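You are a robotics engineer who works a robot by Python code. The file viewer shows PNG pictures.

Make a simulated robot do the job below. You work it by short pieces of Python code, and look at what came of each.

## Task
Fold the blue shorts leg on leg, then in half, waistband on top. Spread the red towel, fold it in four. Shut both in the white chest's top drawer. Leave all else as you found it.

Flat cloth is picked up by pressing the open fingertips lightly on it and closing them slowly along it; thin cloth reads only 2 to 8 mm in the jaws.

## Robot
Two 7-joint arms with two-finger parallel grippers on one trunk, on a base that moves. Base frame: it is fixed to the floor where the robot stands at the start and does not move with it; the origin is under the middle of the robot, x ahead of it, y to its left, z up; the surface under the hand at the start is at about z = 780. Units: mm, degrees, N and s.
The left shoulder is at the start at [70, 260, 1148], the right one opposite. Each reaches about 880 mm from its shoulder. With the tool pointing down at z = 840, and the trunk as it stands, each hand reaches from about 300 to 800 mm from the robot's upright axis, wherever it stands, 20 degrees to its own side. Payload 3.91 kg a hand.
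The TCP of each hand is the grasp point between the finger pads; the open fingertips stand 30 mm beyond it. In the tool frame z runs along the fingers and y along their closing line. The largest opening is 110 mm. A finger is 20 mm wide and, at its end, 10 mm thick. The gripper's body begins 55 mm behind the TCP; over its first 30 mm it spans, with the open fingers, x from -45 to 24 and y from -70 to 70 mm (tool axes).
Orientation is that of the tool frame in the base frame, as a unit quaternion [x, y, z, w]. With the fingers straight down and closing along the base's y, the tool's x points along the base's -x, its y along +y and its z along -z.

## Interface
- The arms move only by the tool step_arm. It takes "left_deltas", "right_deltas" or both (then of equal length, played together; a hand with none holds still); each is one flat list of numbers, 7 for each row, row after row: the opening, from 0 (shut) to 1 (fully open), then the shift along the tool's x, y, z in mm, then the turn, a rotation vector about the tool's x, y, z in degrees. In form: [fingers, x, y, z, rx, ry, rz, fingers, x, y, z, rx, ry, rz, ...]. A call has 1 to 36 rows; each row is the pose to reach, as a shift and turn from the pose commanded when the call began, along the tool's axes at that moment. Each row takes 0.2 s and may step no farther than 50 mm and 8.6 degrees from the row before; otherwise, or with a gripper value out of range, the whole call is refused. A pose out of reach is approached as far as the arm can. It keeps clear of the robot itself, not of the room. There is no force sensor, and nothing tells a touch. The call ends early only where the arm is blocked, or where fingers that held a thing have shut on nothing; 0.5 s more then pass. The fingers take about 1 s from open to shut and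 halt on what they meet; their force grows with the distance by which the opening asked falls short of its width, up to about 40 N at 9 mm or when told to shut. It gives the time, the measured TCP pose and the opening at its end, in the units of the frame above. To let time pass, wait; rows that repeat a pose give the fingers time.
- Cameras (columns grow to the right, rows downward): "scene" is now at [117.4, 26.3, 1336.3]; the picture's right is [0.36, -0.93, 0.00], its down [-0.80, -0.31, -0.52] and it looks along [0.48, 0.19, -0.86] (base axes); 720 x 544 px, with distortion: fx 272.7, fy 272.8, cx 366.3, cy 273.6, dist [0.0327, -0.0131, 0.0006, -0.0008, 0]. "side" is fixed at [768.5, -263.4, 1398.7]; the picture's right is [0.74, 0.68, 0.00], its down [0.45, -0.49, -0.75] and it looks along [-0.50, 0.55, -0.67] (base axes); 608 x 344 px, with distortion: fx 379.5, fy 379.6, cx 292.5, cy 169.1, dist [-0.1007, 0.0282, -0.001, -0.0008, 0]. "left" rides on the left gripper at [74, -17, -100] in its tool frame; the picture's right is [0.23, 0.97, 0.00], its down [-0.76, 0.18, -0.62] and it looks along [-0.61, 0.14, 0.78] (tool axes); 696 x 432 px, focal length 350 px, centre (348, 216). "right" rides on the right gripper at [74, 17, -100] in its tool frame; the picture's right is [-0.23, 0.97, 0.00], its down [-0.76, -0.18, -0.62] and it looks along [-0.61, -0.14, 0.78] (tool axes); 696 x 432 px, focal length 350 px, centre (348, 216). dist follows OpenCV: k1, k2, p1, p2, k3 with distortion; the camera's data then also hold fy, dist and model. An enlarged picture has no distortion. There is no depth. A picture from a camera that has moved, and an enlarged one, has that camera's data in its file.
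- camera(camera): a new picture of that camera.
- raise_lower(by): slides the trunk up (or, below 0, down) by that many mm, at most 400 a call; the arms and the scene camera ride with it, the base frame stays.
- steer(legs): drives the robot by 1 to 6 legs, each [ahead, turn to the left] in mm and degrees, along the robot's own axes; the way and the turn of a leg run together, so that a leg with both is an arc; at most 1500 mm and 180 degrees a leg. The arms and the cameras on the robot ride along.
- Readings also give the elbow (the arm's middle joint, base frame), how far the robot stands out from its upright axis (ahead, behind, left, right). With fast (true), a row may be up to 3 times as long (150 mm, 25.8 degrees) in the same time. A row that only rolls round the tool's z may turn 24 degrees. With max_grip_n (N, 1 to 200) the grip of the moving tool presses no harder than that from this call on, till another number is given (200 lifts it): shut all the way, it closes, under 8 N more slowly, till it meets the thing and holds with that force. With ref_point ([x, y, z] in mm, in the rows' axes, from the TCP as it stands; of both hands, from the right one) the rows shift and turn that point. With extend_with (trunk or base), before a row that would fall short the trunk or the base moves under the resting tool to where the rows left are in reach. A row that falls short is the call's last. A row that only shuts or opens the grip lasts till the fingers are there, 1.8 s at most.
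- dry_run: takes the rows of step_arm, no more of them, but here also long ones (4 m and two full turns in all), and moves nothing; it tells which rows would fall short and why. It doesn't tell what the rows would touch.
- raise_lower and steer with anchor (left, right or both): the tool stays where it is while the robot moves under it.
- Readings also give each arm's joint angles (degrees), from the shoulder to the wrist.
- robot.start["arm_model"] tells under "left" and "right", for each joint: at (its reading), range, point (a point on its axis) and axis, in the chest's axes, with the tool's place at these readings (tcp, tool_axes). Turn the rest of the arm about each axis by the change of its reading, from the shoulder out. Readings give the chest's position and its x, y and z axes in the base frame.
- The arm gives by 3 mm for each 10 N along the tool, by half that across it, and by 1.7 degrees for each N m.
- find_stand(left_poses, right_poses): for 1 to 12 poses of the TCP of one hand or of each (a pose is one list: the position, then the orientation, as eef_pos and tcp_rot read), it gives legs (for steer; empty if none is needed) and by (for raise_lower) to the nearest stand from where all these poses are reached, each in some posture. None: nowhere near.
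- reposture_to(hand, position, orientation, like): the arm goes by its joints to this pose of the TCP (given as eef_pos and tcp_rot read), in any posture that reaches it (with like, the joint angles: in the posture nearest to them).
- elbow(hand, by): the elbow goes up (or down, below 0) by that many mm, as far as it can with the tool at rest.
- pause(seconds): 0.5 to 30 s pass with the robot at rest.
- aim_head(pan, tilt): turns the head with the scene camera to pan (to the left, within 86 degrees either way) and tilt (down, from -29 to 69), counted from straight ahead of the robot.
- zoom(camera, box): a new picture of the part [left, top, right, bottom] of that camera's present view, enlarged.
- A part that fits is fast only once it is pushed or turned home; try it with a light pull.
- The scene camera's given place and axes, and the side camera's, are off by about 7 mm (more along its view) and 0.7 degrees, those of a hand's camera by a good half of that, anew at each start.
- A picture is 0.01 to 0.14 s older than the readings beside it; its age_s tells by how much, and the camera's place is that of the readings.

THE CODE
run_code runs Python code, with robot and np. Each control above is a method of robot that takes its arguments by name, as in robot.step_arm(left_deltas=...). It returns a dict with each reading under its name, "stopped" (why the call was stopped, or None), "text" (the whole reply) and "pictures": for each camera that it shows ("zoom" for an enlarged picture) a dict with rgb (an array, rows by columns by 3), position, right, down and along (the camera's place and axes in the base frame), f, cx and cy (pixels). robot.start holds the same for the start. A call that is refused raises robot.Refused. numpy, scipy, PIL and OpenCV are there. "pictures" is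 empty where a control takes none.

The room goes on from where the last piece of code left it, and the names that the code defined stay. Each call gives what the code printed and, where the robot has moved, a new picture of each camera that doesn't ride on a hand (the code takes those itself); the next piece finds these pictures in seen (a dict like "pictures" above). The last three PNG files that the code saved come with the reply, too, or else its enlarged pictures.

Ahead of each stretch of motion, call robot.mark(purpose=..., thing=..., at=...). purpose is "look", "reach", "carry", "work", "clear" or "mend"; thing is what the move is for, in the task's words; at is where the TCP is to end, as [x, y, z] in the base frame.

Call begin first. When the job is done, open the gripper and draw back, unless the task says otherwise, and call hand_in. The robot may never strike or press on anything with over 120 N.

Request:
begin()

```text
The code runs in /workdir/runs/start0.
clock: 0.0
left_eef_pos: [491.6, 399.2, 949.8]
left_tcp_rot: [0.0, 1.0, 0.0, 0.0]
left_gripper_width: 109.9
left_joint angles: [-47.6, 137.3, 32.0, 108.8, -56.1, 20.1, 146.7]
left_elbow: [301.0, 505.0, 1323.0]
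right_eef_pos: [378.1, -78.9, 1042.8]
right_tcp_rot: [-0.002, 1.0, 0.0, 0.0]
right_gripper_width: 109.9
right_joint angles: [144.0, 6.5, -124.1, 126.9, -38.2, 29.4, -152.7]
right_elbow: [307.0, -278.0, 1444.0]
trunk travel left (down, up): [-658.0, 282.0]
robot x, y, heading: [-2.2, -1.1, -0.0]
stands out: [540.0, 280.0, 590.0, 360.0]
chest position: [0.2, 0.2, 1148.0]
chest axes: [[1.0, 0.0, -0.0001], [0.0, 1.0, -0.0001], [0.0001, 0.0001, 1.0]]
head pan, tilt: [21.2, 58.9]
at 0 s; pictures: scene, side
```

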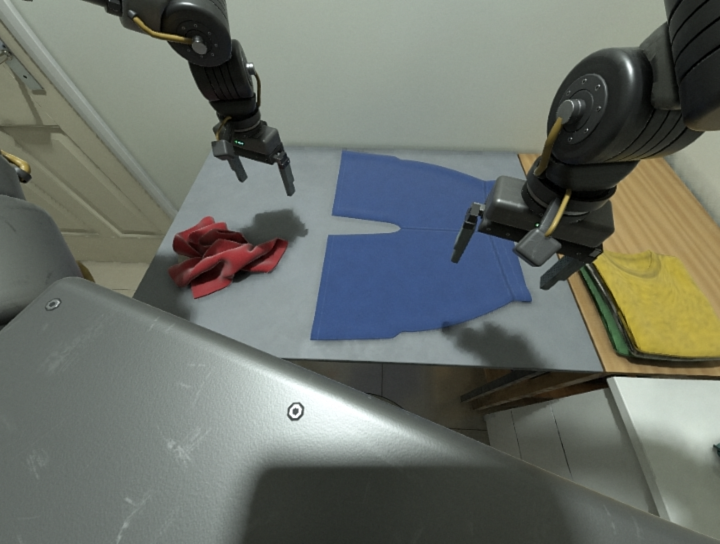

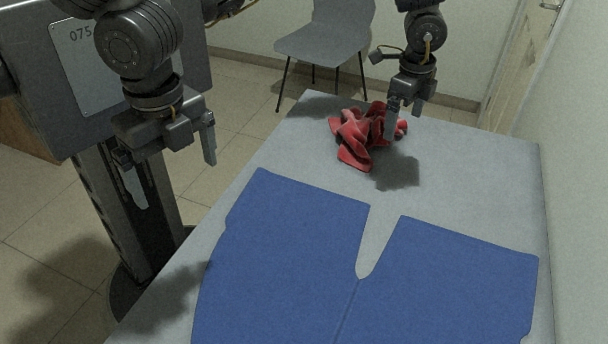

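```python
import json
print({k:(v if k not in('pictures','text','arm_model') else '...') for k,v in robot.start.items()})
print(robot.start['arm_model'])
for k,p in robot.start['pictures'].items():
    print(k,{a:b for a,b in p.items() if a!='rgb'})
from PIL import Image
r=robot.camera(camera='left');Image.fromarray(r['pictures']['left']['rgb']).save('l.png')
r=robot.camera(camera='right');Image.fromarray(r['pictures']['right']['rgb']).save('r.png')
print(r['text'])
Image.fromarray(robot.start['pictures']['scene']['rgb']).resize((1440,1088),Image.LANCZOS).save('s.png')
```

```text
{'stopped': None, 'text': '...', 'clock': 0.0, 'left_eef_pos': [491.6, 399.2, 949.8], 'left_tcp_rot': [0.0, 1.0, 0.0, 0.0], 'left_gripper_width': 109.9, 'left_joint angles': [-47.6, 137.3, 32.0, 108.8, -56.1, 20.1, 146.7], 'left_elbow': [301.0, 505.0, 1323.0], 'right_eef_pos': [378.1, -78.9, 1042.8], 'right_tcp_rot': [-0.002, 1.0, 0.0, 0.0], 'right_gripper_width': 109.9, 'right_joint angles': [144.0, 6.5, -124.1, 126.9, -38.2, 29.4, -152.7], 'right_elbow': [307.0, -278.0, 1444.0], 'trunk travel left (down, up)': [-658.0, 282.0], 'robot x, y, heading': [-2.2, -1.1, -0.0], 'stands out': [540.0, 280.0, 590.0, 360.0], 'chest position': [0.2, 0.2, 1148.0], 'chest axes': [[1.0, 0.0, -0.0001], [0.0, 1.0, -0.0001], [0.0001, 0.0001, 1.0]], 'head pan, tilt': [21.2, 58.9], 'pictures': '...', 'arm_model': '...'}
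{'left': {'at': [-47.65, 137.29, 32.03, 108.81, -56.12, 20.14, 146.65], 'range': [[-66.0, 170.0], [-23.0, 147.0], [-147.0, 147.0], [2.0, 144.0], [-84.0, 84.0], [-115.0, 115.0], [-172.0, 172.0]], 'point': [[69.8, 187.6, 0.1], [69.8, 260.0, 0.1], [131.5, 337.0, 56.3], [301.2, 504.5, 175.6], [468.8, 384.2, 64.9], [491.1, 398.9, -7.9], [491.2, 398.9, -62.9]], 'axis': [[0.0, -1.0, -0.0001], [0.6738, 0.0001, -0.7389], [-0.543, -0.6782, -0.4952], [-0.0675, 0.6231, -0.7792], [-0.7838, -0.5164, -0.345], [-0.5501, 0.8351, -0.0001], [-0.0006, -0.0003, 1.0]], 'slides': [False, False, False, False, False, False, False], 'tcp': [491.3, 399.0, -197.9], 'tool_axes': [[-1.0, -0.0005, -0.0006], [-0.0005, 1.0, 0.0003], [0.0006, 0.0003, -1.0]]}, 'right': {'at': [143.97, 6.51, -124.09, 126.85, -38.22, 29.36, -152.72], 'range': [[-66.0, 170.0], [-23.0, 147.0], [-147.0, 147.0], [2.0, 144.0], [-84.0, 84.0], [-115.0, 115.0], [-172.0, 172.0]], 'point': [[69.8, -188.0, 0.1], [69.8, -260.3, 0.0], [136.2, -273.2, 91.3], [306.7, -277.7, 296.2], [343.8, -96.7, 152.5], [377.6, -79.1, 85.0], [377.6, -79.1, 30.0]], 'axis': [[0.0, -1.0, -0.0001], [0.8087, 0.0001, -0.5882], [0.5844, -0.1135, 0.8035], [-0.6324, 0.5569, 0.5385], [0.7726, 0.4027, 0.4908], [-0.4619, 0.887, -0.0007], [0.0009, -0.0003, -1.0]], 'slides': [False, False, False, False, False, False, False], 'tcp': [377.7, -79.2, -105.0], 'tool_axes': [[-1.0, -0.0039, -0.0009], [-0.0039, 1.0, -0.0003], [0.0009, -0.0003, -1.0]]}}
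scene {'position': array([ 117.4,   26.3, 1336.3]), 'right': array([ 3.621e-01, -9.322e-01,  1.000e-04]), 'down': array([-0.7983, -0.3101, -0.5162]), 'along': array([ 0.4812,  0.1868, -0.8565]), 'f': 272.7, 'cx': 366.3, 'cy': 273.6, 'fy': 272.8, 'dist': array([ 0.0327, -0.0131,  0.0006, -0.0008,  0.    ]), 'model': 'radial', 'age_s': 0.053}
right {'position': array([ 303.7,  -61.7, 1142.8]), 'right': array([ 0.2235,  0.9747, -0.0014]), 'down': array([ 0.7625, -0.174 ,  0.6231]), 'along': array([ 0.6071, -0.1404, -0.7821]), 'f': 349.5, 'cx': 348.0, 'cy': 216.0, 'age_s': 0.029}
left {'position': array([ 417.8,  381.7, 1050.2]), 'right': array([-2.275e-01,  9.737e-01, -6.000e-04]), 'down': array([0.762 , 0.1784, 0.6225]), 'along': array([ 0.6063,  0.1413, -0.7826]), 'f': 349.5, 'cx': 348.0, 'cy': 216.0, 'age_s': 0.055}
side {'position': array([ 768.5, -263.4, 1398.7]), 'right': array([0.7372, 0.6756, 0.    ]), 'down': array([ 0.4501, -0.4911, -0.7458]), 'along': array([-0.5039,  0.5498, -0.6662]), 'f': 379.5, 'cx': 292.5, 'cy': 169.1, 'fy': 379.6, 'dist': array([-0.1007,  0.0282, -0.001 , -0.0008,  0.    ]), 'model': 'radial', 'age_s': 0.028}
taken
at 0 s; pictures: l.png, r.png, s.png
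```

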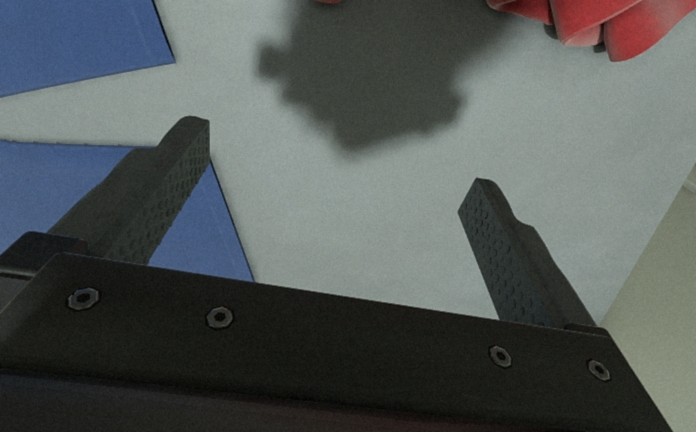

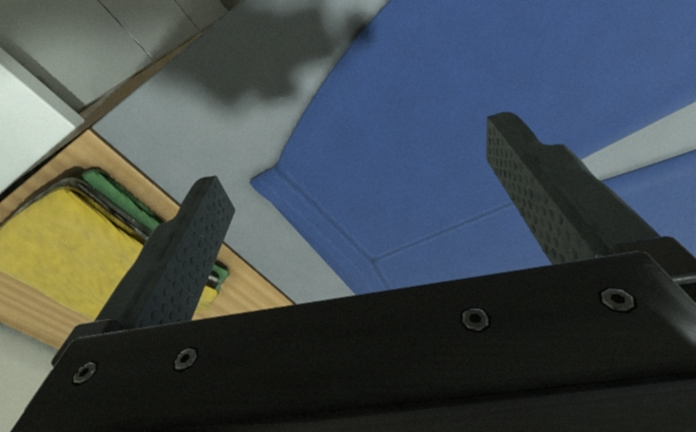

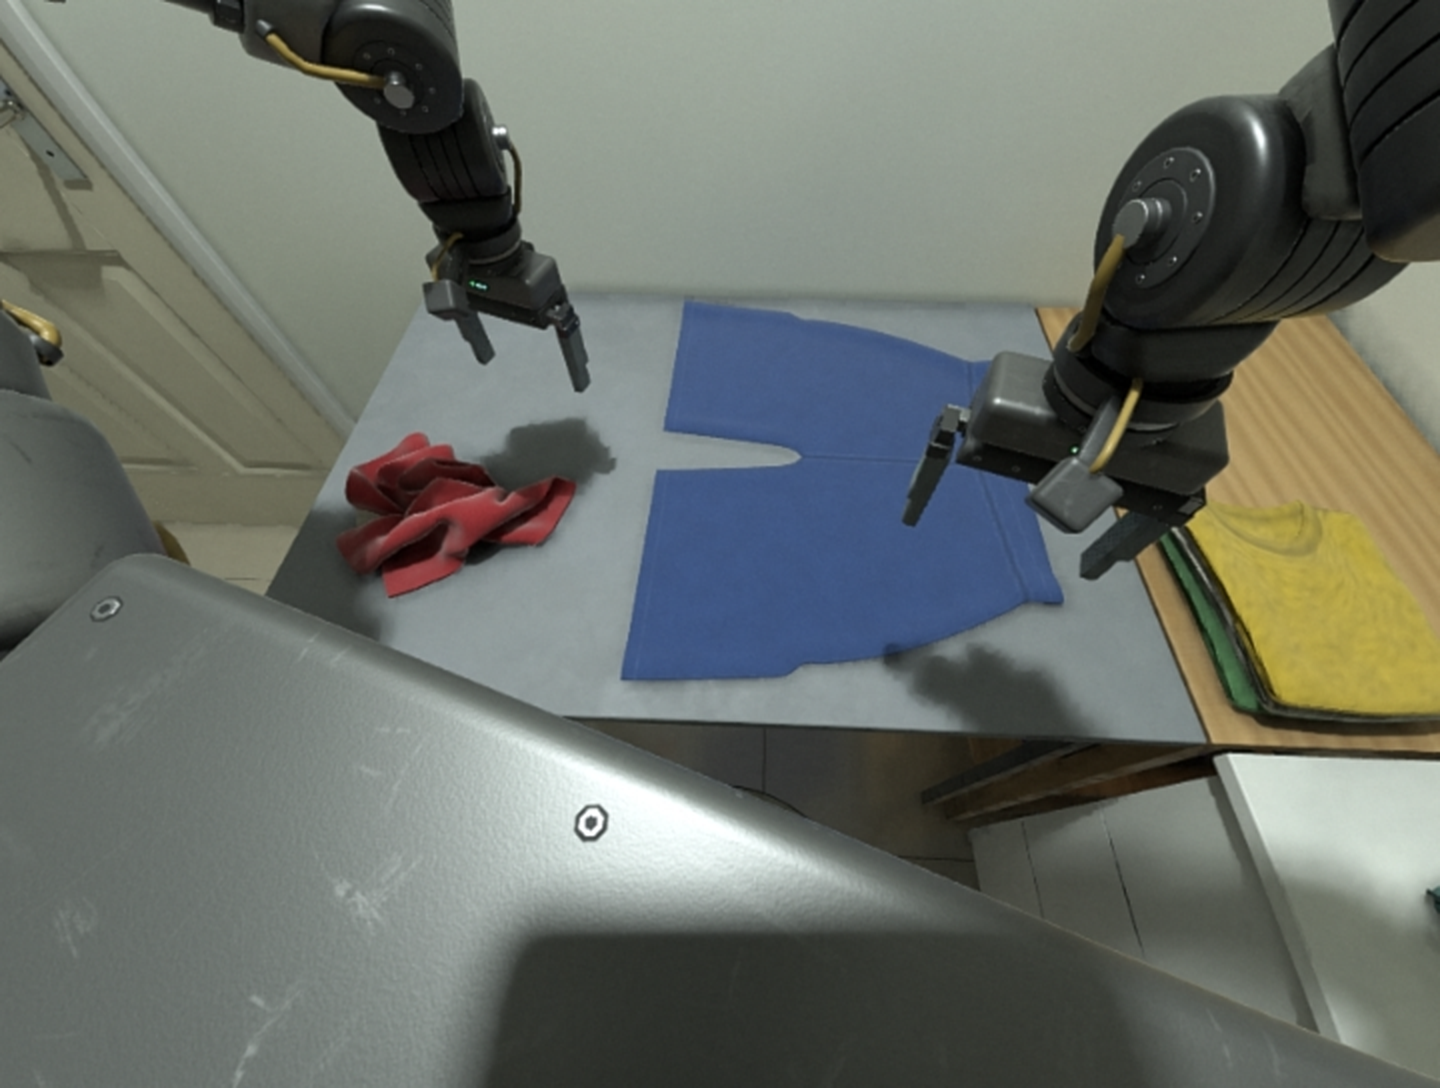

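```python
import cv2, numpy as np
from PIL import Image
from scipy.spatial.transform import Rotation as Rot, Slerp
np.set_printoptions(precision=1,suppress=True,linewidth=150)
def Kof(p): return np.array([[p['f'],0,p['cx']],[0,p.get('fy',p['f']),p['cy']],[0,0,1.]])
def Dof(p): return np.array(p['dist'],float) if 'dist' in p and p['dist'] is not None else np.zeros(5)
def Rof(p): return np.array([p['right'],p['down'],p['along']],float)
def ray(p,u,v):
    n=cv2.undistortPointsIter(np.array([[[u,v]]],float),Kof(p),Dof(p),None,None,(3,50,1e-9))[0,0]
    d=Rof(p).T@np.array([n[0],n[1],1]); return d/np.linalg.norm(d)
def px2w(p,u,v,z=780):
    d=ray(p,u,v);o=np.array(p['position'],float);return o+d*(z-o[2])/d[2]
def w2px(p,P):
    P=np.atleast_2d(np.array(P,float));c=(P-p['position'])@Rof(p).T
    x=c[:,0]/c[:,2];y=c[:,1]/c[:,2];k1,k2,p1,p2,k3=Dof(p);r2=x*x+y*y
    f=1+k1*r2+k2*r2*r2+k3*r2**3
    xd=x*f+2*p1*x*y+p2*(r2+2*x*x);yd=y*f+p1*(r2+2*y*y)+2*p2*x*y
    K=Kof(p);o=np.c_[K[0,0]*xd+K[0,2],K[1,1]*yd+K[1,2]]
    o[(c[:,2]<=0)|(r2>4)]=-1e4
    return o
def tri(obs):
    A=np.zeros((3,3));b=np.zeros(3)
    for p,u,v in obs:
        d=ray(p,u,v);M=np.eye(3)-np.outer(d,d);A+=M;b+=M@p['position']
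    X=np.linalg.solve(A,b)
    return X,[float(np.linalg.norm(np.cross(X-p['position'],ray(p,u,v)))) for p,u,v in obs]
def top(p,fn=None,z=780,xr=(150,1000),yr=(-500,800),s=1.0,grid=100):
    xs=np.arange(xr[1],xr[0],-1/s);ys=np.arange(yr[1],yr[0],-1/s)
    X,Y=np.meshgrid(xs,ys,indexing='ij')
    uv=w2px(p,np.c_[X.ravel(),Y.ravel(),np.full(X.size,z)]).reshape(*X.shape,2).astype(np.float32)
    im=cv2.remap(np.ascontiguousarray(p['rgb']),uv[...,0],uv[...,1],cv2.INTER_CUBIC)
    if grid:
        ov=im.copy()
        for x in range(int(np.ceil(xr[0]/grid)*grid),xr[1],grid):
            r=int((xr[1]-x)*s);cv2.line(ov,(0,r),(im.shape[1],r),(255,255,0),1);cv2.putText(im,str(x),(2,r-2),0,0.45,(255,255,0),1);cv2.putText(ov,str(x),(2,r-2),0,0.45,(255,255,0),1)
        for y in range(int(np.ceil(yr[0]/grid)*grid),yr[1],grid):
            c=int((yr[1]-y)*s);cv2.line(ov,(c,0),(c,im.shape[0]),(255,255,0),1);cv2.putText(im,str(y),(c+2,12),0,0.45,(255,255,0),1);cv2.putText(ov,str(y),(c+2,12),0,0.45,(255,255,0),1)
        im=cv2.addWeighted(im,0.7,ov,0.3,0)
    if fn: Image.fromarray(im).save(fn)
    return im
def cam(n): return robot.camera(camera=n)['pictures'][n]
def zoom(n,box): return robot.zoom(camera=n,box=list(box))['pictures']['zoom']
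def save(p,fn,k=1):
    im=Image.fromarray(p['rgb'])
    if k!=1: im=im.resize((int(im.width*k),int(im.height*k)),Image.LANCZOS)
    im.save(fn)
S0=cam('scene');D0=cam('side');L0=cam('left');R0=cam('right')
top(S0,'a.png');top(D0,'b.png')
for nm,obs in {'hem near out':[(S0,311,339.5),(D0,258.5,167)],'hem near in':[(S0,328,235),(D0,370,205)],'hem far in':[(S0,332,215),(D0,402,215),(L0,175,62)][:2],'hem far out':[(S0,342.5,150.5),(D0,538.5,256)],'crotch':[(S0,400.5,228.5),(D0,360,279)]}.items():
    print(nm,tri(obs),[px2w(*o) for o in obs])
```

```text
hem near out (array([238.2, 193.8, 785.3]), [1.2951632150518821, 1.2951632150518773]) [array([239.9, 196.7, 780. ]), array([233.5, 196.3, 780. ])]
hem near in (array([506.1, 283.6, 773.6]), [2.148738409618962, 2.148738409618821]) [array([503.1, 282.8, 780. ]), array([508.6, 275.3, 780. ])]
hem far in (array([575.3, 305.2, 772.8]), [0.8171093259236335, 0.8171093259238691]) [array([570.1, 302.5, 780. ]), array([577.5, 297.6, 780. ])]
hem far out (array([846.4, 393.8, 773.6]), [1.1123798365030682, 1.1123798365032418]) [array([836.8, 388.4, 780. ]), array([845.9, 388.6, 780. ])]
crotch (array([599.2, 113.4, 770.4]), [2.0290924346483554, 2.0290924346485153]) [array([592.4, 113.7, 780. ]), array([601.4, 105.4, 780. ])]
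at 0 s; pictures: a.png, b.png
```

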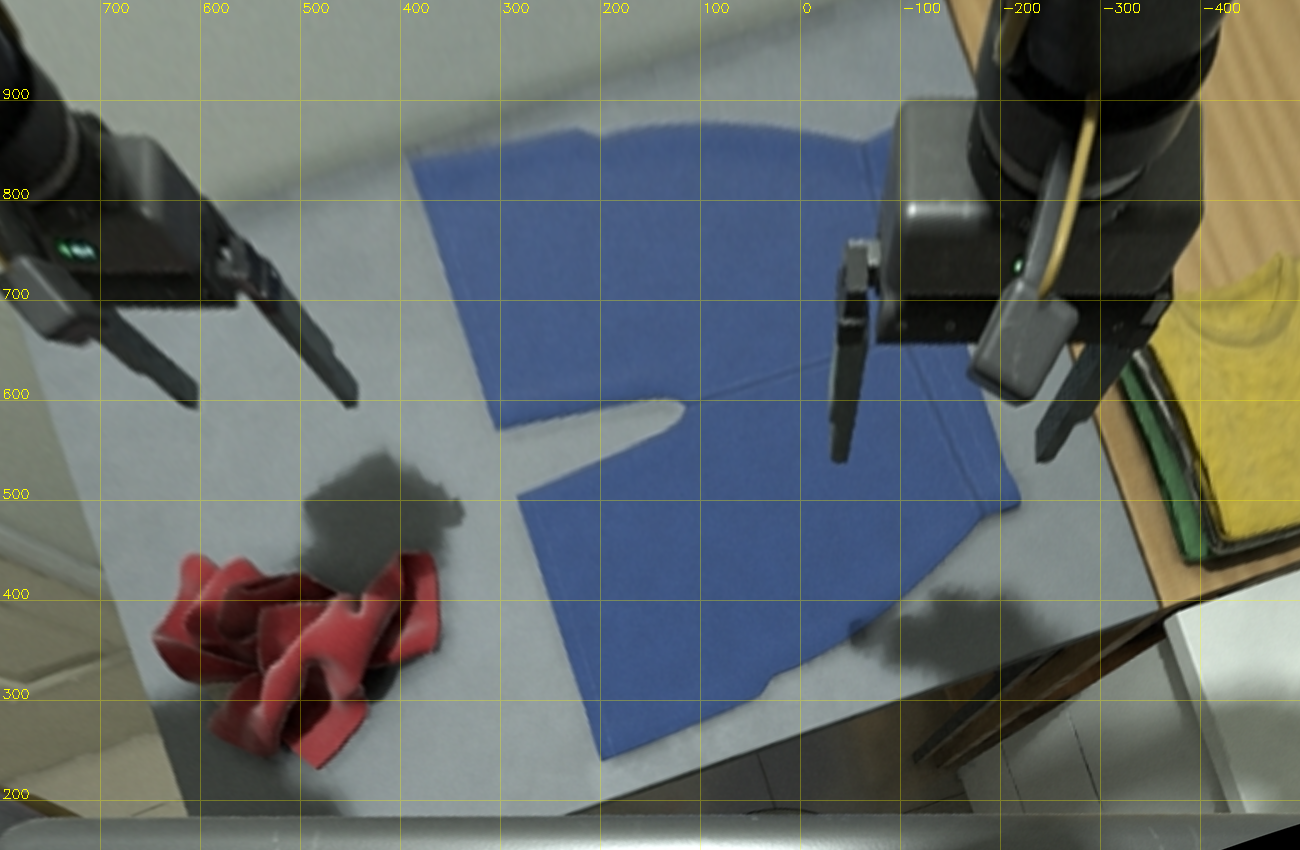

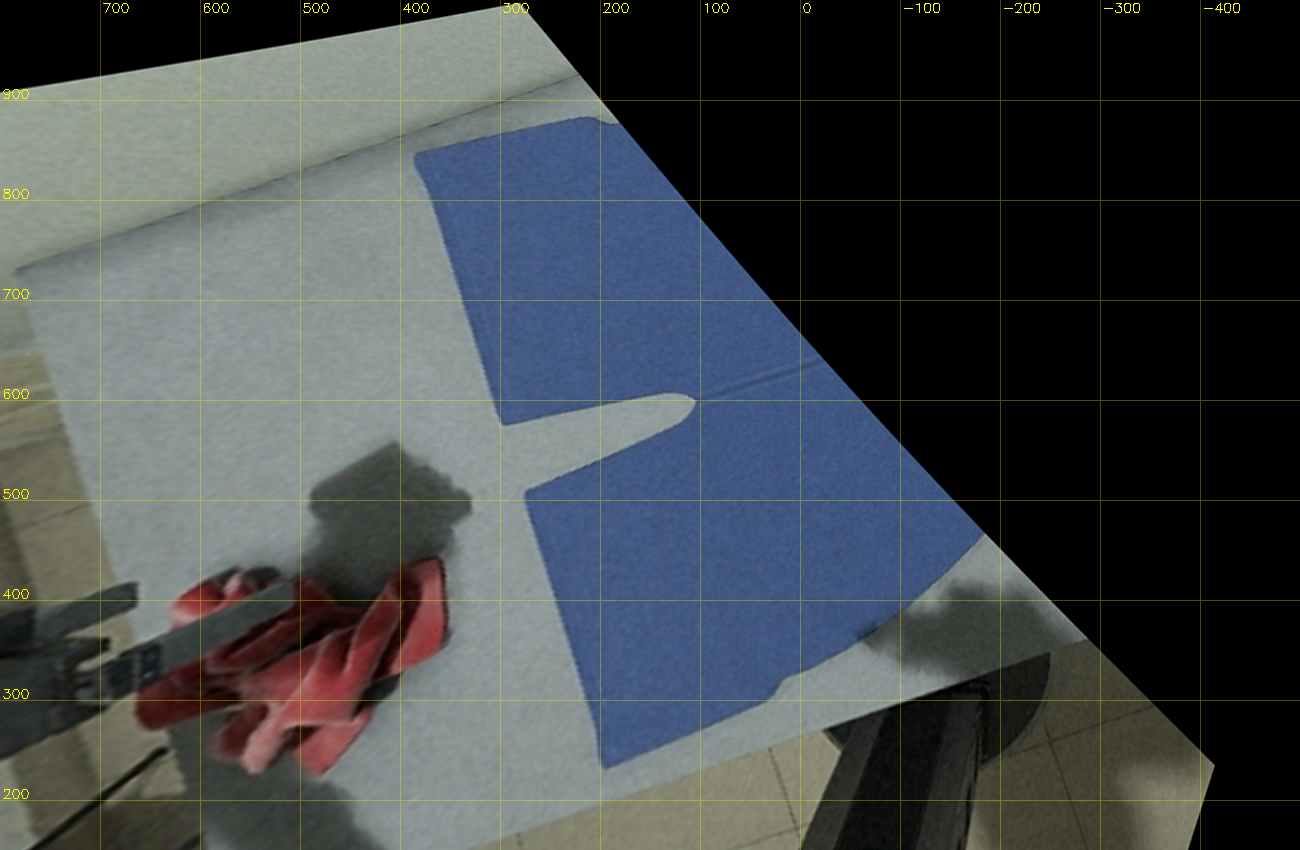

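```python
robot.mark(purpose='look',thing='white chest',at=[378,-79,1043])
r=robot.aim_head(pan=-65,tilt=50);print(r['text'])
S1=cam('scene');save(S1,'a.png',2)
```

```text
clock: 2.0
left_eef_pos: [491.6, 399.2, 949.8]
left_tcp_rot: [0.0, 1.0, 0.0, 0.0]
left_gripper_width: 109.9
left_joint angles: [-47.6, 137.3, 32.0, 108.8, -56.1, 20.1, 146.7]
left_elbow: [301.0, 505.0, 1323.0]
right_eef_pos: [378.1, -78.9, 1042.8]
right_tcp_rot: [-0.002, 1.0, 0.0, 0.0]
right_gripper_width: 109.9
right_joint angles: [144.0, 6.5, -124.1, 126.9, -38.2, 29.4, -152.7]
right_elbow: [307.0, -278.0, 1444.0]
trunk travel left (down, up): [-658.0, 282.0]
robot x, y, heading: [-2.2, -1.1, -0.0]
stands out: [540.0, 280.0, 590.0, 360.0]
chest position: [0.2, 0.2, 1148.0]
chest axes: [[1.0, 0.0, -0.0002], [0.0, 1.0, -0.0001], [0.0002, 0.0001, 1.0]]
head pan, tilt: [-65.0, 50.0]
at 2 s; pictures: scene, side, a.png
```

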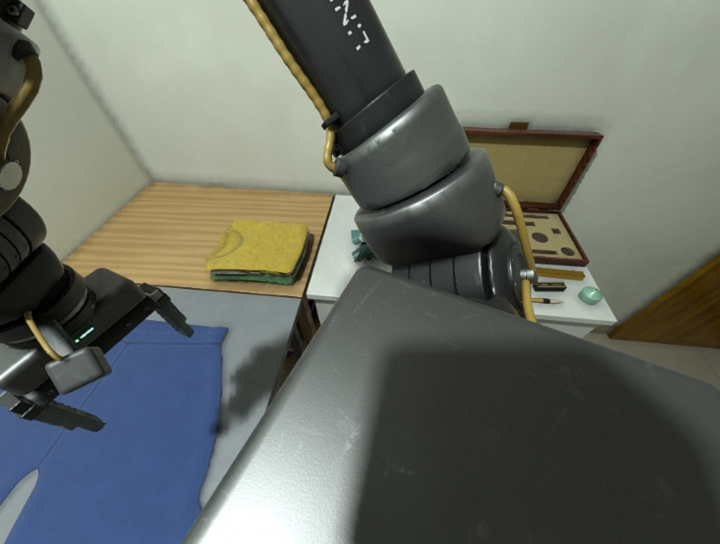

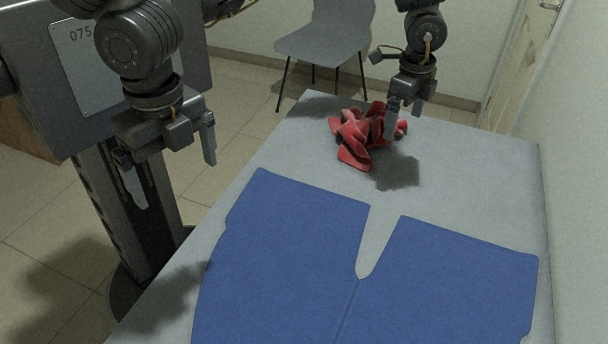

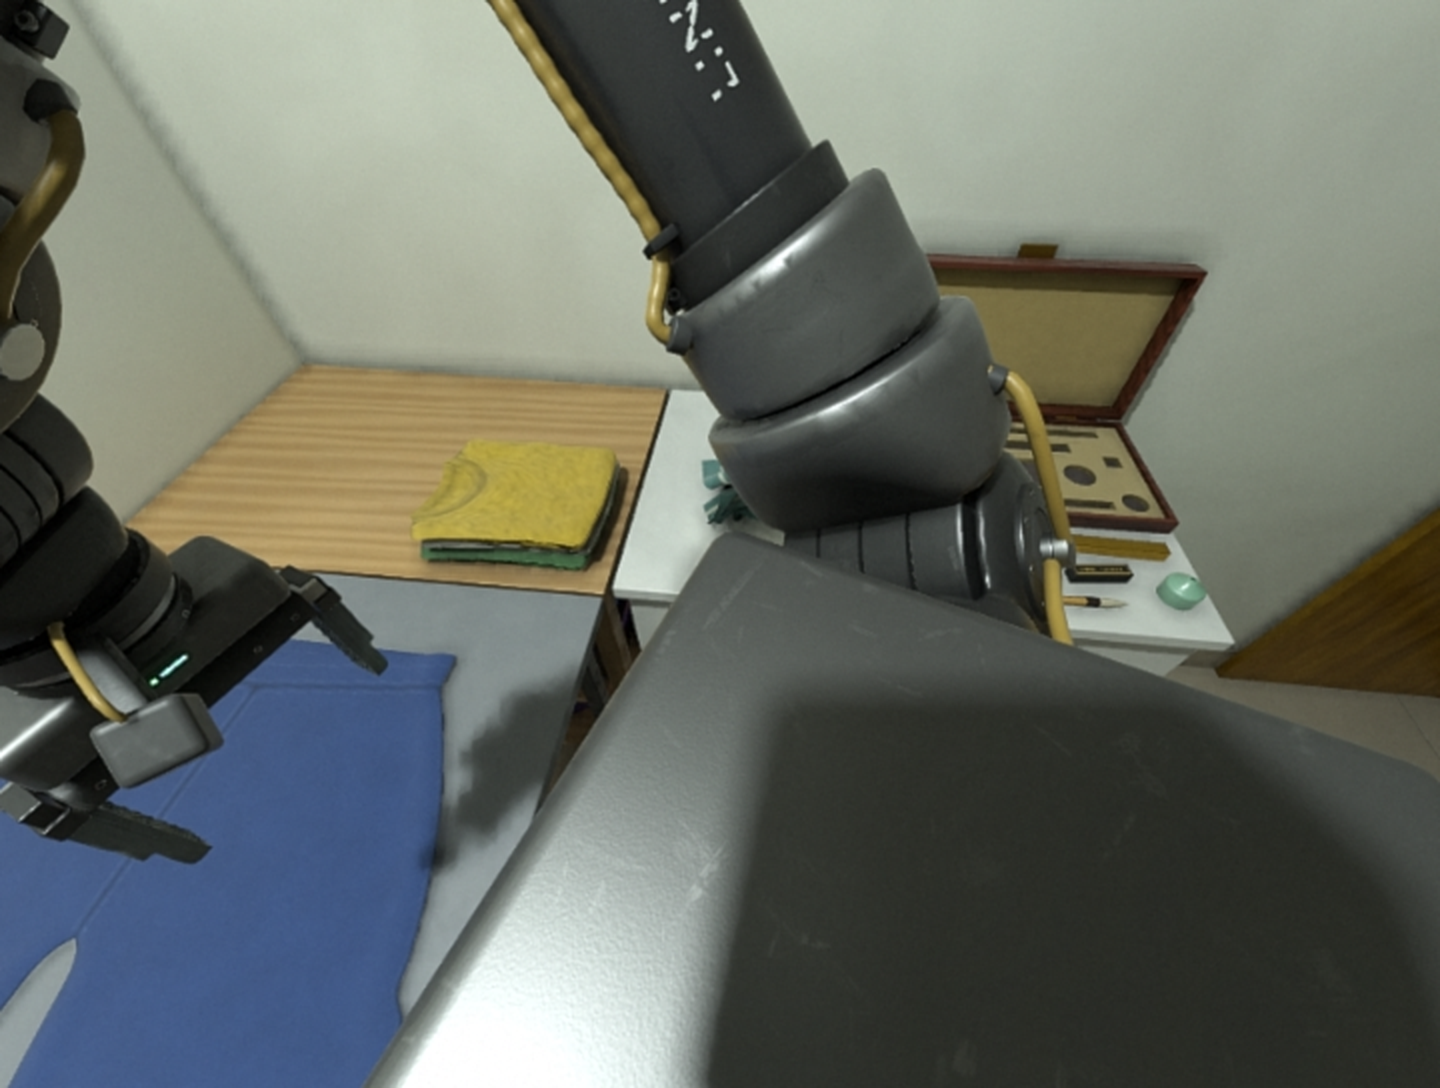

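```python
TH=np.radians(19.2)
U=np.array([np.cos(TH),np.sin(TH),0]);V=np.array([-np.sin(TH),np.cos(TH),0]);Z=np.array([0,0,1.])
def T(u,v,z): return u*U+v*V+z*Z
def iT(P): P=np.array(P,float);return np.array([P@U,P@V,P[2]])
def p2t(p,a,b,z=780): return iT(px2w(p,a,b,z))
def topT(p,fn=None,z=780,ur=(200,1000),vr=(-550,600),s=1.0,grid=100):
    xs=np.arange(ur[1],ur[0],-1/s);ys=np.arange(vr[1],vr[0],-1/s)
    X,Y=np.meshgrid(xs,ys,indexing='ij')
    P=X.reshape(-1,1)*U+Y.reshape(-1,1)*V+z*Z
    uv=w2px(p,P).reshape(*X.shape,2).astype(np.float32)
    im=cv2.remap(np.ascontiguousarray(p['rgb']),uv[...,0],uv[...,1],cv2.INTER_CUBIC)
    if grid:
        ov=im.copy()
        for x in range(int(np.ceil(ur[0]/grid)*grid),ur[1],grid):
            r=int((ur[1]-x)*s);cv2.line(ov,(0,r),(im.shape[1],r),(255,255,0),1)
            for q in (im,ov):cv2.putText(q,str(x),(2,r-2),0,0.45,(255,255,0),1)
        for y in range(int(np.ceil(vr[0]/grid)*grid),vr[1],grid):
            c=int((vr[1]-y)*s);cv2.line(ov,(c,0),(c,im.shape[0]),(255,255,0),1)
            for q in (im,ov):cv2.putText(q,str(y),(c+2,12),0,0.45,(255,255,0),1)
        im=cv2.addWeighted(im,0.7,ov,0.3,0)
    if fn: Image.fromarray(im).save(fn)
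    return im
topT(S0,'a.png');topT(S1,'b.png',ur=(-700,1000),vr=(-1100,200),s=0.7)
z=zoom('right',(0,0,260,160));save(z,'c.png')
for nm,o in {'hem near out':[(S0,311,339.5),(D0,258.5,167)],'hem near in':[(S0,328,235),(D0,370,205)],'hem far in':[(S0,332,215),(D0,402,215),(L0,175,62)],'hem far out':[(S0,342.5,150.5),(D0,538.5,256)],'crotch':[(S0,400.5,228.5),(D0,360,279),(S1,37.5,470)],'waist near':[(S0,531,301.5),(R0,250,182),(S1,228.5,327.5)],'tablecorner':[(S0,605,371.5),(R0,88,128),(S1,302,298)]}.items():
    print(nm,[p2t(*q) for q in o])
print(tri([(S0,531,301.5),(R0,250,182),(S1,228.5,327.5)]))
print(tri([(S0,328,235),(D0,370,205),(L0,175,62)]))
```

```text
hem near out [array([291.3, 106.9, 780. ]), array([285.1, 108.6, 780. ])]
hem near in [array([568.1, 101.7, 780. ]), array([570.9,  92.7, 780. ])]
hem far in [array([637.9,  98.2, 780. ]), array([643.3,  91.1, 780. ]), array([577.4,  89.6, 780. ])]
hem far out [array([918. ,  91.6, 780. ]), array([926.7,  88.8, 780. ])]
crotch [array([596.8, -87.4, 780. ]), array([602.6, -98.2, 780. ]), array([608.7, -90.2, 780. ])]
waist near [array([ 395.3, -370.8,  780. ]), array([ 401.6, -386.1,  780. ]), array([ 404.5, -379. ,  780. ])]
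tablecorner [array([ 250.7, -470.8,  780. ]), array([ 252.9, -490. ,  780. ]), array([ 257. , -476.7,  780. ])]
(array([ 496.8, -222.4,  789.1]), [7.71747924803607, 6.033094381809001, 2.465285039713084])
(array([508.7, 278.5, 780.6]), [7.117439977171242, 2.854176471152463, 6.948057865180074])
at 2 s; pictures: a.png, b.png, c.png
```

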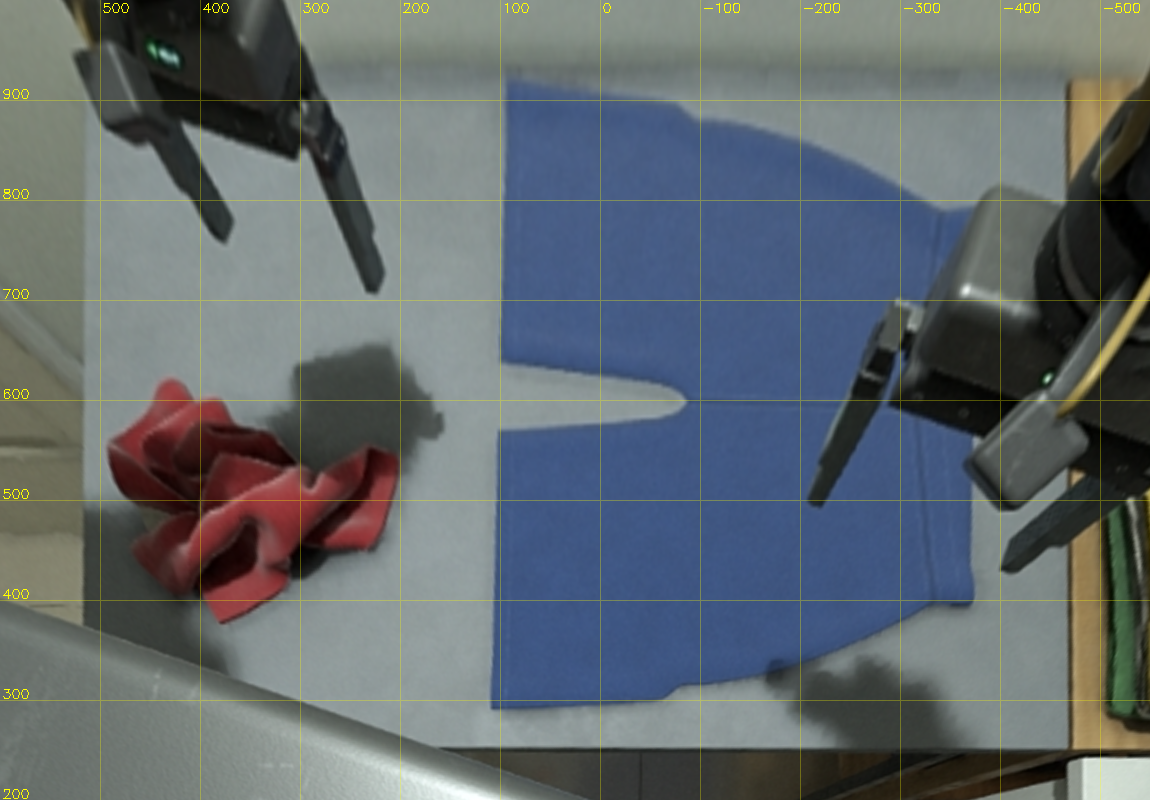

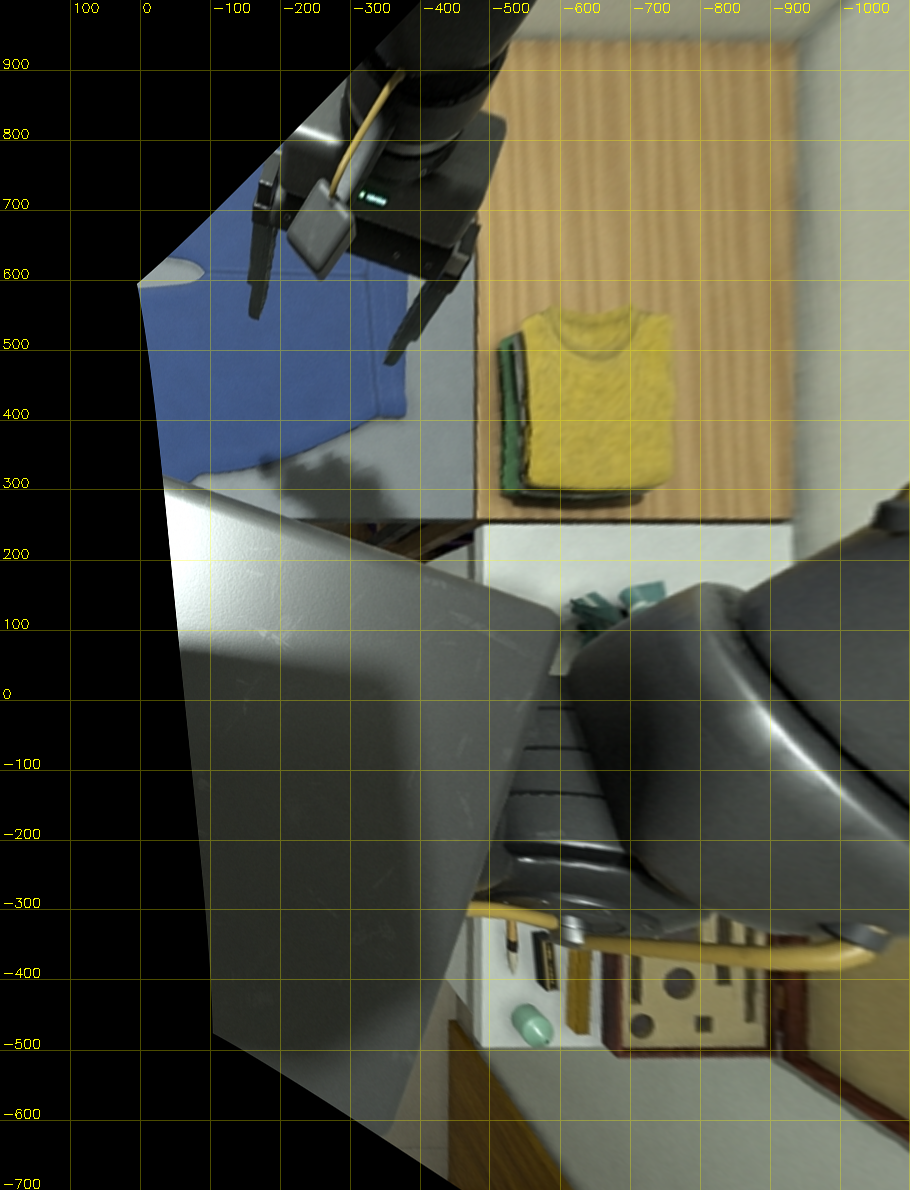

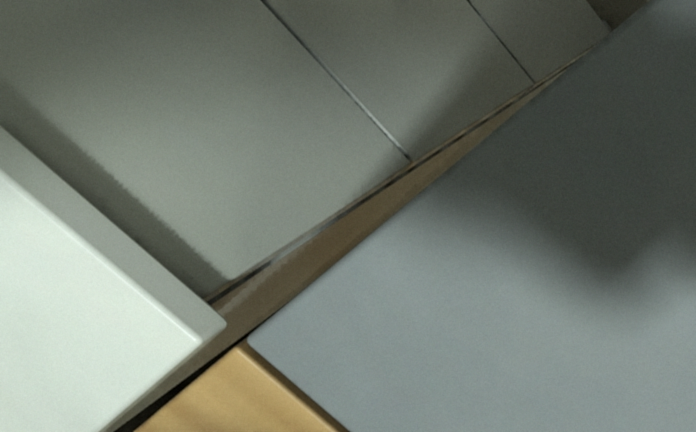

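```python
for zt in (1200,1220,1240,1260,1280):
    print(zt,px2w(S0,80,277,zt),px2w(S1,365,266,zt))
z=zoom('side',(0,0,300,344));save(z,'a.png',2);ZD=z
print({a:b for a,b in z.items() if a!='rgb'},z['rgb'].shape)
def ori(yaw=0,tilt=0,roll=0):
    # yaw about vertical from table axes; tilt>0: fingers point along the (yawed) +u ; roll>0: fingers point to (yawed) +v
    return Rot.from_euler('z',np.degrees(TH)+yaw,degrees=True)*Rot.from_euler('x',roll,degrees=True)*Rot.from_euler('y',-tilt,degrees=True)*Rot.from_quat([0,1,0,0])
def tip2tcp(P,R,d=30): return np.array(P,float)-d*R.apply([0,0,1])
def pose(P,R): return list(map(float,P))+list(map(float,R.as_quat()))
for t in (0,10,20,30):
    R=ori(0,t)
    r=robot.find_stand(left_poses=[pose(tip2tcp(T(905,55,780),R),R)],right_poses=[pose(tip2tcp(T(790,-345,780),R),R)])
    print(t,r['text'])
```

```text
1200 [ 133.2  206.5 1200. ] [ 141.3 -193.5 1200. ]
1220 [ 130.9  180.1 1220. ] [ 133.7 -177.4 1220. ]
1240 [ 128.6  153.6 1240. ] [ 126.1 -161.3 1240. ]
1260 [ 126.3  127.2 1260. ] [ 118.5 -145.3 1260. ]
1280 [ 123.9  100.7 1280. ] [ 110.9 -129.2 1280. ]
{'position': array([ 768.5, -263.4, 1398.7]), 'right': array([0.7, 0.7, 0. ]), 'down': array([ 0.5, -0.5, -0.7]), 'along': array([-0.5,  0.5, -0.7]), 'f': 355.6, 'cx': 324.5, 'cy': 169.2, 'age_s': 0.026} (346, 608, 3)
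0 legs: [[300.0, 0.0], [0.0, 15.0]]
by: -100.0
10 legs: [[0.0, 18.4], [237.2, 0.0], [0.0, -18.4]]
by: -100.0
20 legs: [[225.0, 0.0]]
by: 0.0
30 legs: [[0.0, 26.6], [167.7, 0.0], [0.0, -26.6]]
by: -100.0
at 2 s; pictures: scene, side, a.png
```

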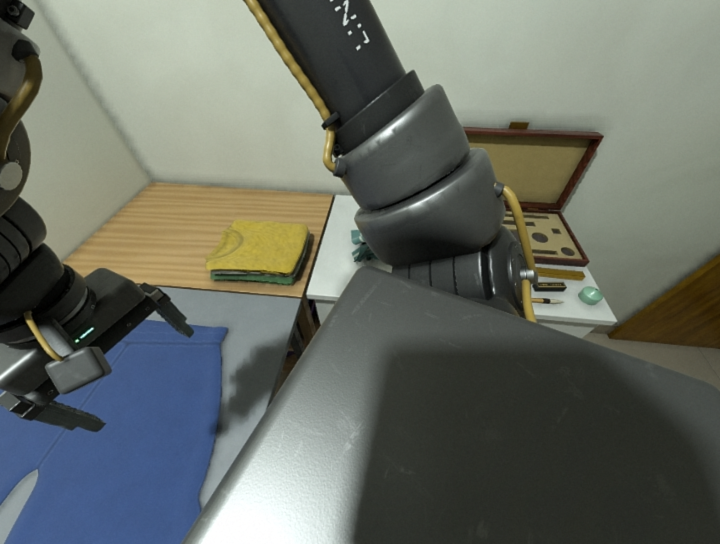

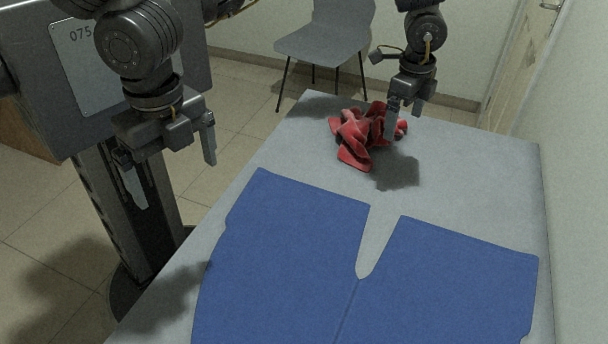

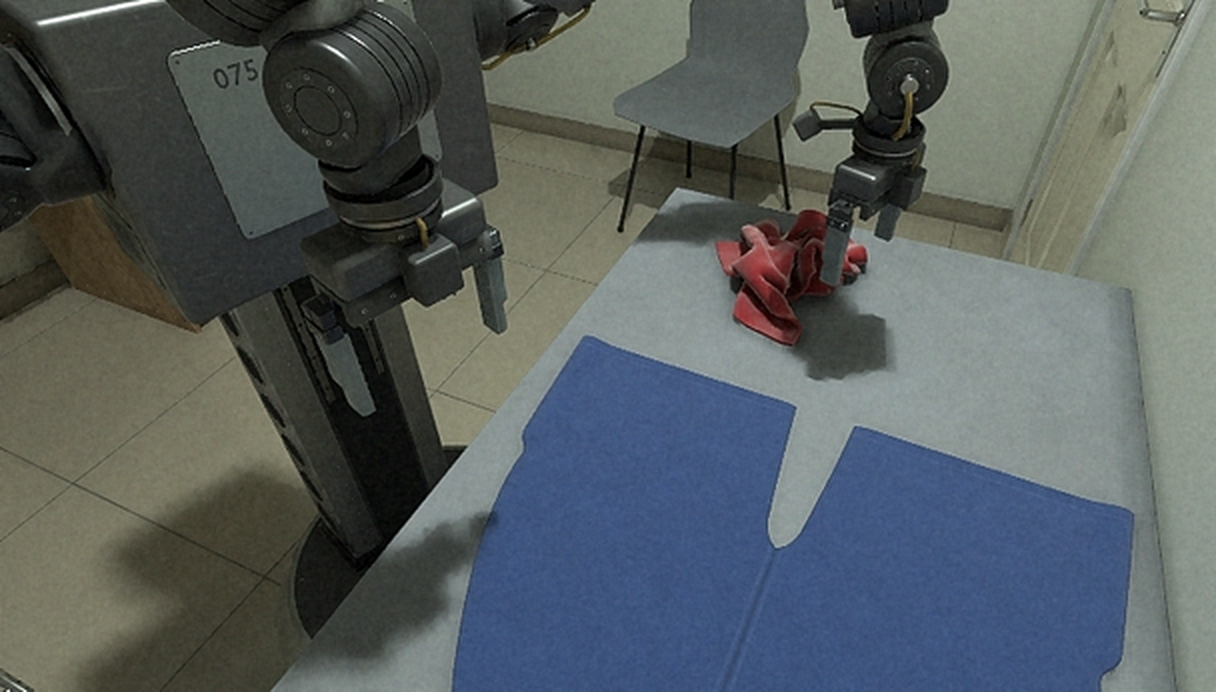

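```python
def px2plane(p,u,v,n,d):
    r=ray(p,u,v);o=np.array(p['position']);n=np.array(n,float);return o+r*(d-o@n)/(r@n)
print('box bottom R',px2plane(ZD,96.5,161,[1,0,0],130),'L',px2plane(ZD,249,92,[1,0,0],130),'top R',px2plane(ZD,16,15,[1,0,0],130))
for xx in (0,40,60,80,100):
    print(xx,[px2plane(ZD,a/2,b/2,[1,0,0],xx) for a,b in [(250,300),(355,548),(402,305),(447,470),(300,285)]])
print('base',[px2w(ZD,a/2,b/2,z) for z in(100,200,300) for a,b in [(292,590),(320,517),(455,446)]])
AM=robot.start['arm_model']
def fk(side,q,pts=False):
    m=AM[side];P=np.array(m['point'],float);A=np.array(m['axis'],float);A/=np.linalg.norm(A,axis=1)[:,None]
    R=np.eye(3);t=np.zeros(3);out=[];ax=[]
    for i in range(7):
        out.append(R@P[i]+t);ax.append(R@A[i])
        Ri=Rot.from_rotvec(A[i]*np.radians(q[i]-m['at'][i])).as_matrix()
        t=R@(P[i]-Ri@P[i])+t;R=R@Ri
    p=R@np.array(m['tcp'])+t;Rt=R@np.array(m['tool_axes']).T
    return (p,Rt,np.array(out),np.array(ax)) if pts else (p,Rt)
from scipy.optimize import least_squares
def ik(side,P,R,q0=None,stand=(0,0,0,1148),w=0.02,mg=3):
    x,y,h,cz=stand;Rb=Rot.from_euler('z',h,degrees=True)
    Pl=Rb.inv().apply(np.array(P)-[x,y,cz]);Rl=(Rb.inv()*R).as_matrix()
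    rg=np.array(AM[side]['range'],float);q0=np.array(AM[side]['at'] if q0 is None else q0,float)
    q0=np.clip(q0,rg[:,0]+mg+.1,rg[:,1]-mg-.1)
    def f(q):
        p,Rt=fk(side,q);return np.r_[p-Pl,200*Rot.from_matrix(Rt@Rl.T).as_rotvec(),w*(q-q0)]
    s=least_squares(f,q0,bounds=(rg[:,0]+mg,rg[:,1]-mg),max_nfev=60)
    return s.x,np.linalg.norm(s.fun[:6])
for side in('left','right'):
    p,Rt,o,a=fk(side,AM[side]['at'],True);print(np.linalg.norm(o[3]-o[1]),np.linalg.norm(o[5]-o[3]),np.linalg.norm(p-o[5]))
```

```text
box bottom R [ 130.  -180.6  978.8] L [130.  168.6 974. ] top R [ 130.  -179.1 1235.2]
0 [array([   0. , -102.4,  887.9]), array([   0. , -120.4,  391.5]), array([  0. ,  69.4, 777.7]), array([  0. ,  62.3, 417.7]), array([  0. , -45.4, 877.3])]
40 [array([  40. , -110.8,  914.5]), array([  40. , -127.8,  443.9]), array([ 40. ,  52.1, 810. ]), array([ 40. ,  45.4, 468.8]), array([ 40. , -56.8, 904.5])]
60 [array([  60. , -115. ,  927.8]), array([  60. , -131.6,  470.1]), array([ 60. ,  43.4, 826.2]), array([ 60. ,  36.9, 494.3]), array([ 60. , -62.4, 918. ])]
80 [array([  80. , -119.2,  941.1]), array([  80. , -135.3,  496.3]), array([ 80. ,  34.7, 842.3]), array([ 80. ,  28.4, 519.8]), array([ 80. , -68.1, 931.6])]
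100 [array([ 100. , -123.4,  954.4]), array([ 100. , -139. ,  522.5]), array([100. ,  26.1, 858.5]), array([100. ,  20. , 545.3]), array([100. , -73.8, 945.2])]
base [array([-229.5, -211.8,  100. ]), array([-345.2,  -90. ,  100. ]), array([-293.2,  222.1,  100. ]), array([-152.7, -215.8,  200. ]), array([-259.4, -103.4,  200. ]), array([-211.5,  184.7,  200. ]), array([ -75.8, -219.8,  300. ]), array([-173.7, -116.7,  300. ]), array([-129.7,  147.3,  300. ])]
379.6399083342003 284.4039732493202 190.00013157890183
379.6825121071551 298.453028130056 190.00005263157166
at 2 s; pictures: none, as the robot has not moved
```

```python
from scipy.interpolate import PchipInterpolator, CubicHermiteSpline
print('column foot',px2w(ZD,357/2,565/2,200),px2w(ZD,447/2,470/2,200))
ST={}   # last readings
CMD={}  # commanded poses
GR={'left':1.0,'right':1.0}
def upd(r,sync=()):
    ST.update({k:v for k,v in r.items() if k not in('pictures','text')})
    for s in sync: CMD[s]=(np.array(ST[s+'_eef_pos'],float),Rot.from_quat(ST[s+'_tcp_rot']))
def meas(s): return np.array(ST[s+'_eef_pos'],float),Rot.from_quat(ST[s+'_tcp_rot'])
def tip(s): p,R=meas(s);return iT(p+30*R.apply([0,0,1]))
def stand(): x,y,h=ST['robot x, y, heading'];return (x,y,h,ST['chest position'][2])
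def status():
    x,y,h,cz=stand();print('t',ST['clock'],'stopped',ST.get('stopped'),'base',iT([x,y,0])[:2],'hd',round(h-19.2,1),'chest z',cz)
    for s in('left','right'):
        p,R=meas(s);print(s,'tip',tip(s),'w',ST[s+'_gripper_width'],'err',iT(p-CMD[s][0]),round(np.degrees((R*CMD[s][1].inv()).magnitude()),1),'q',ST[s+'_joint angles'])
def W(u,v,z,R,g):  # waypoint by fingertip place, table axes; g opening in mm
    return (tip2tcp(T(u,v,z),R),R,g/110.)
def plan(L=None,R=None,vmax=35,wmax=7,nmin=None,ease=True):
    H={s:w for s,w in(('left',L),('right',R)) if w}
    n=len(next(iter(H.values())));kn={}
    for s,w in H.items():
        p0,R0=CMD[s];kn[s]=np.array([np.r_[p0,0,0,0,GR[s]]]+[np.r_[p,np.degrees((R0.inv()*r).as_rotvec()),g] for p,r,g in w])
    vm=np.broadcast_to(vmax,n)
    dur=np.array([max(max(np.linalg.norm(k[i+1,:3]-k[i,:3])/vm[i],np.linalg.norm(k[i+1,3:6]-k[i,3:6])/wmax,0.5) for k in kn.values()) for i in range(n)])
    if ease: dur[0]+=0.5;dur[-1]+=0.7
    if nmin is not None: dur=np.maximum(dur,nmin)
    for it in range(40):
        t=np.r_[0,np.cumsum(dur)];N=int(np.ceil(t[-1]));ts=np.arange(0,N+1)*t[-1]/N;out={};ok=True
        for s,k in kn.items():
            d=PchipInterpolator(t,k).derivative()(t)
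            if ease: d[0]*=0.3;d[-1]*=0.2
            y=CubicHermiteSpline(t,k,d)(ts);rr=Rot.from_rotvec(np.radians(y[:,3:6]))
            if np.linalg.norm(np.diff(y[:,:3],axis=0),axis=1).max()>49 or np.degrees((rr[:-1].inv()*rr[1:]).magnitude()).max()>8.4: ok=False
            out[s]=[(y[i,:3],CMD[s][1]*rr[i],float(np.clip(y[i,6],0,1))) for i in range(1,N+1)]
        if ok: return out
        dur*=1.05
def rows_of(s,seq):
    p0,R0=CMD[s];o=[]
    for p,r,g in seq: o+=[float(g)]+list(map(float,R0.inv().apply(p-p0)))+list(map(float,np.degrees((R0.inv()*r).as_rotvec())))
    return o
def dry(pl):
    r=robot.dry_run(**{s+'_deltas':rows_of(s,q[:36]) for s,q in pl.items()});print('dry',len(next(iter(pl.values()))),r['text']);return r
def run(pl,quiet=False,**kw):
    N=len(next(iter(pl.values())))
    for a in range(0,N,36):
        r=robot.step_arm(**{s+'_deltas':rows_of(s,q[a:a+36]) for s,q in pl.items()},**kw);upd(r)
        for s,q in pl.items(): e=q[a:a+36][-1];CMD[s]=(np.array(e[0]),e[1]);GR[s]=e[2]
        if r['stopped'] or 'short' in r['text']:
            print('!!',r['text']);upd(r,pl.keys());break
    if not quiet: status()
    return r
def mark(purpose,thing,P): robot.mark(purpose=purpose,thing=thing,at=[float(round(x)) for x in P])
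def steer(legs,**kw):
    r=robot.steer(legs=legs,**kw);upd(r,('left','right'));status();return r
upd(robot.start,('left','right'))
# check by own IK
st=(196*np.cos(TH)+33*np.sin(TH),196*np.sin(TH)-33*np.cos(TH),19.2,1148)
for s,w in(('left',W(900,42,780,ori(0,20),60)),('right',W(778,-330,780,ori(0,10),60))):
    print(s,ik(s,w[0],w[1],stand=st))
mark('reach','blue shorts',T(690,365,950))
robot.aim_head(pan=-8,tilt=55)
r=steer([[200,19.2]])
S=cam('scene');topT(S,'a.png')
```

```text
column foot [-111.  -109.6  200. ] [-170.5  134.6  200. ]
left (array([-63. , 144. ,  40.6, 110.1, -19.4,  -7.8, 154.2]), np.float64(217.49346221934502))
right (array([ 109. ,   17.3, -144. ,  107.6,  -50. ,  -14.3, -169. ]), np.float64(84.4680553124779))
t 6.0 stopped None base [193.3 -33.2] hd -0.3 chest z 1148.0
left tip [689.7 362.1 920. ] w 109.9 err [0. 0. 0.] 0.0 q [-47.7, 137.3, 32.0, 108.8, -56.1, 20.1, 146.7]
right tip [ 573.7 -115.4 1013.2] w 109.9 err [0. 0. 0.] 0.0 q [144.0, 6.5, -124.0, 126.9, -38.2, 29.4, -152.7]
at 6 s; pictures: scene, side, a.png
```

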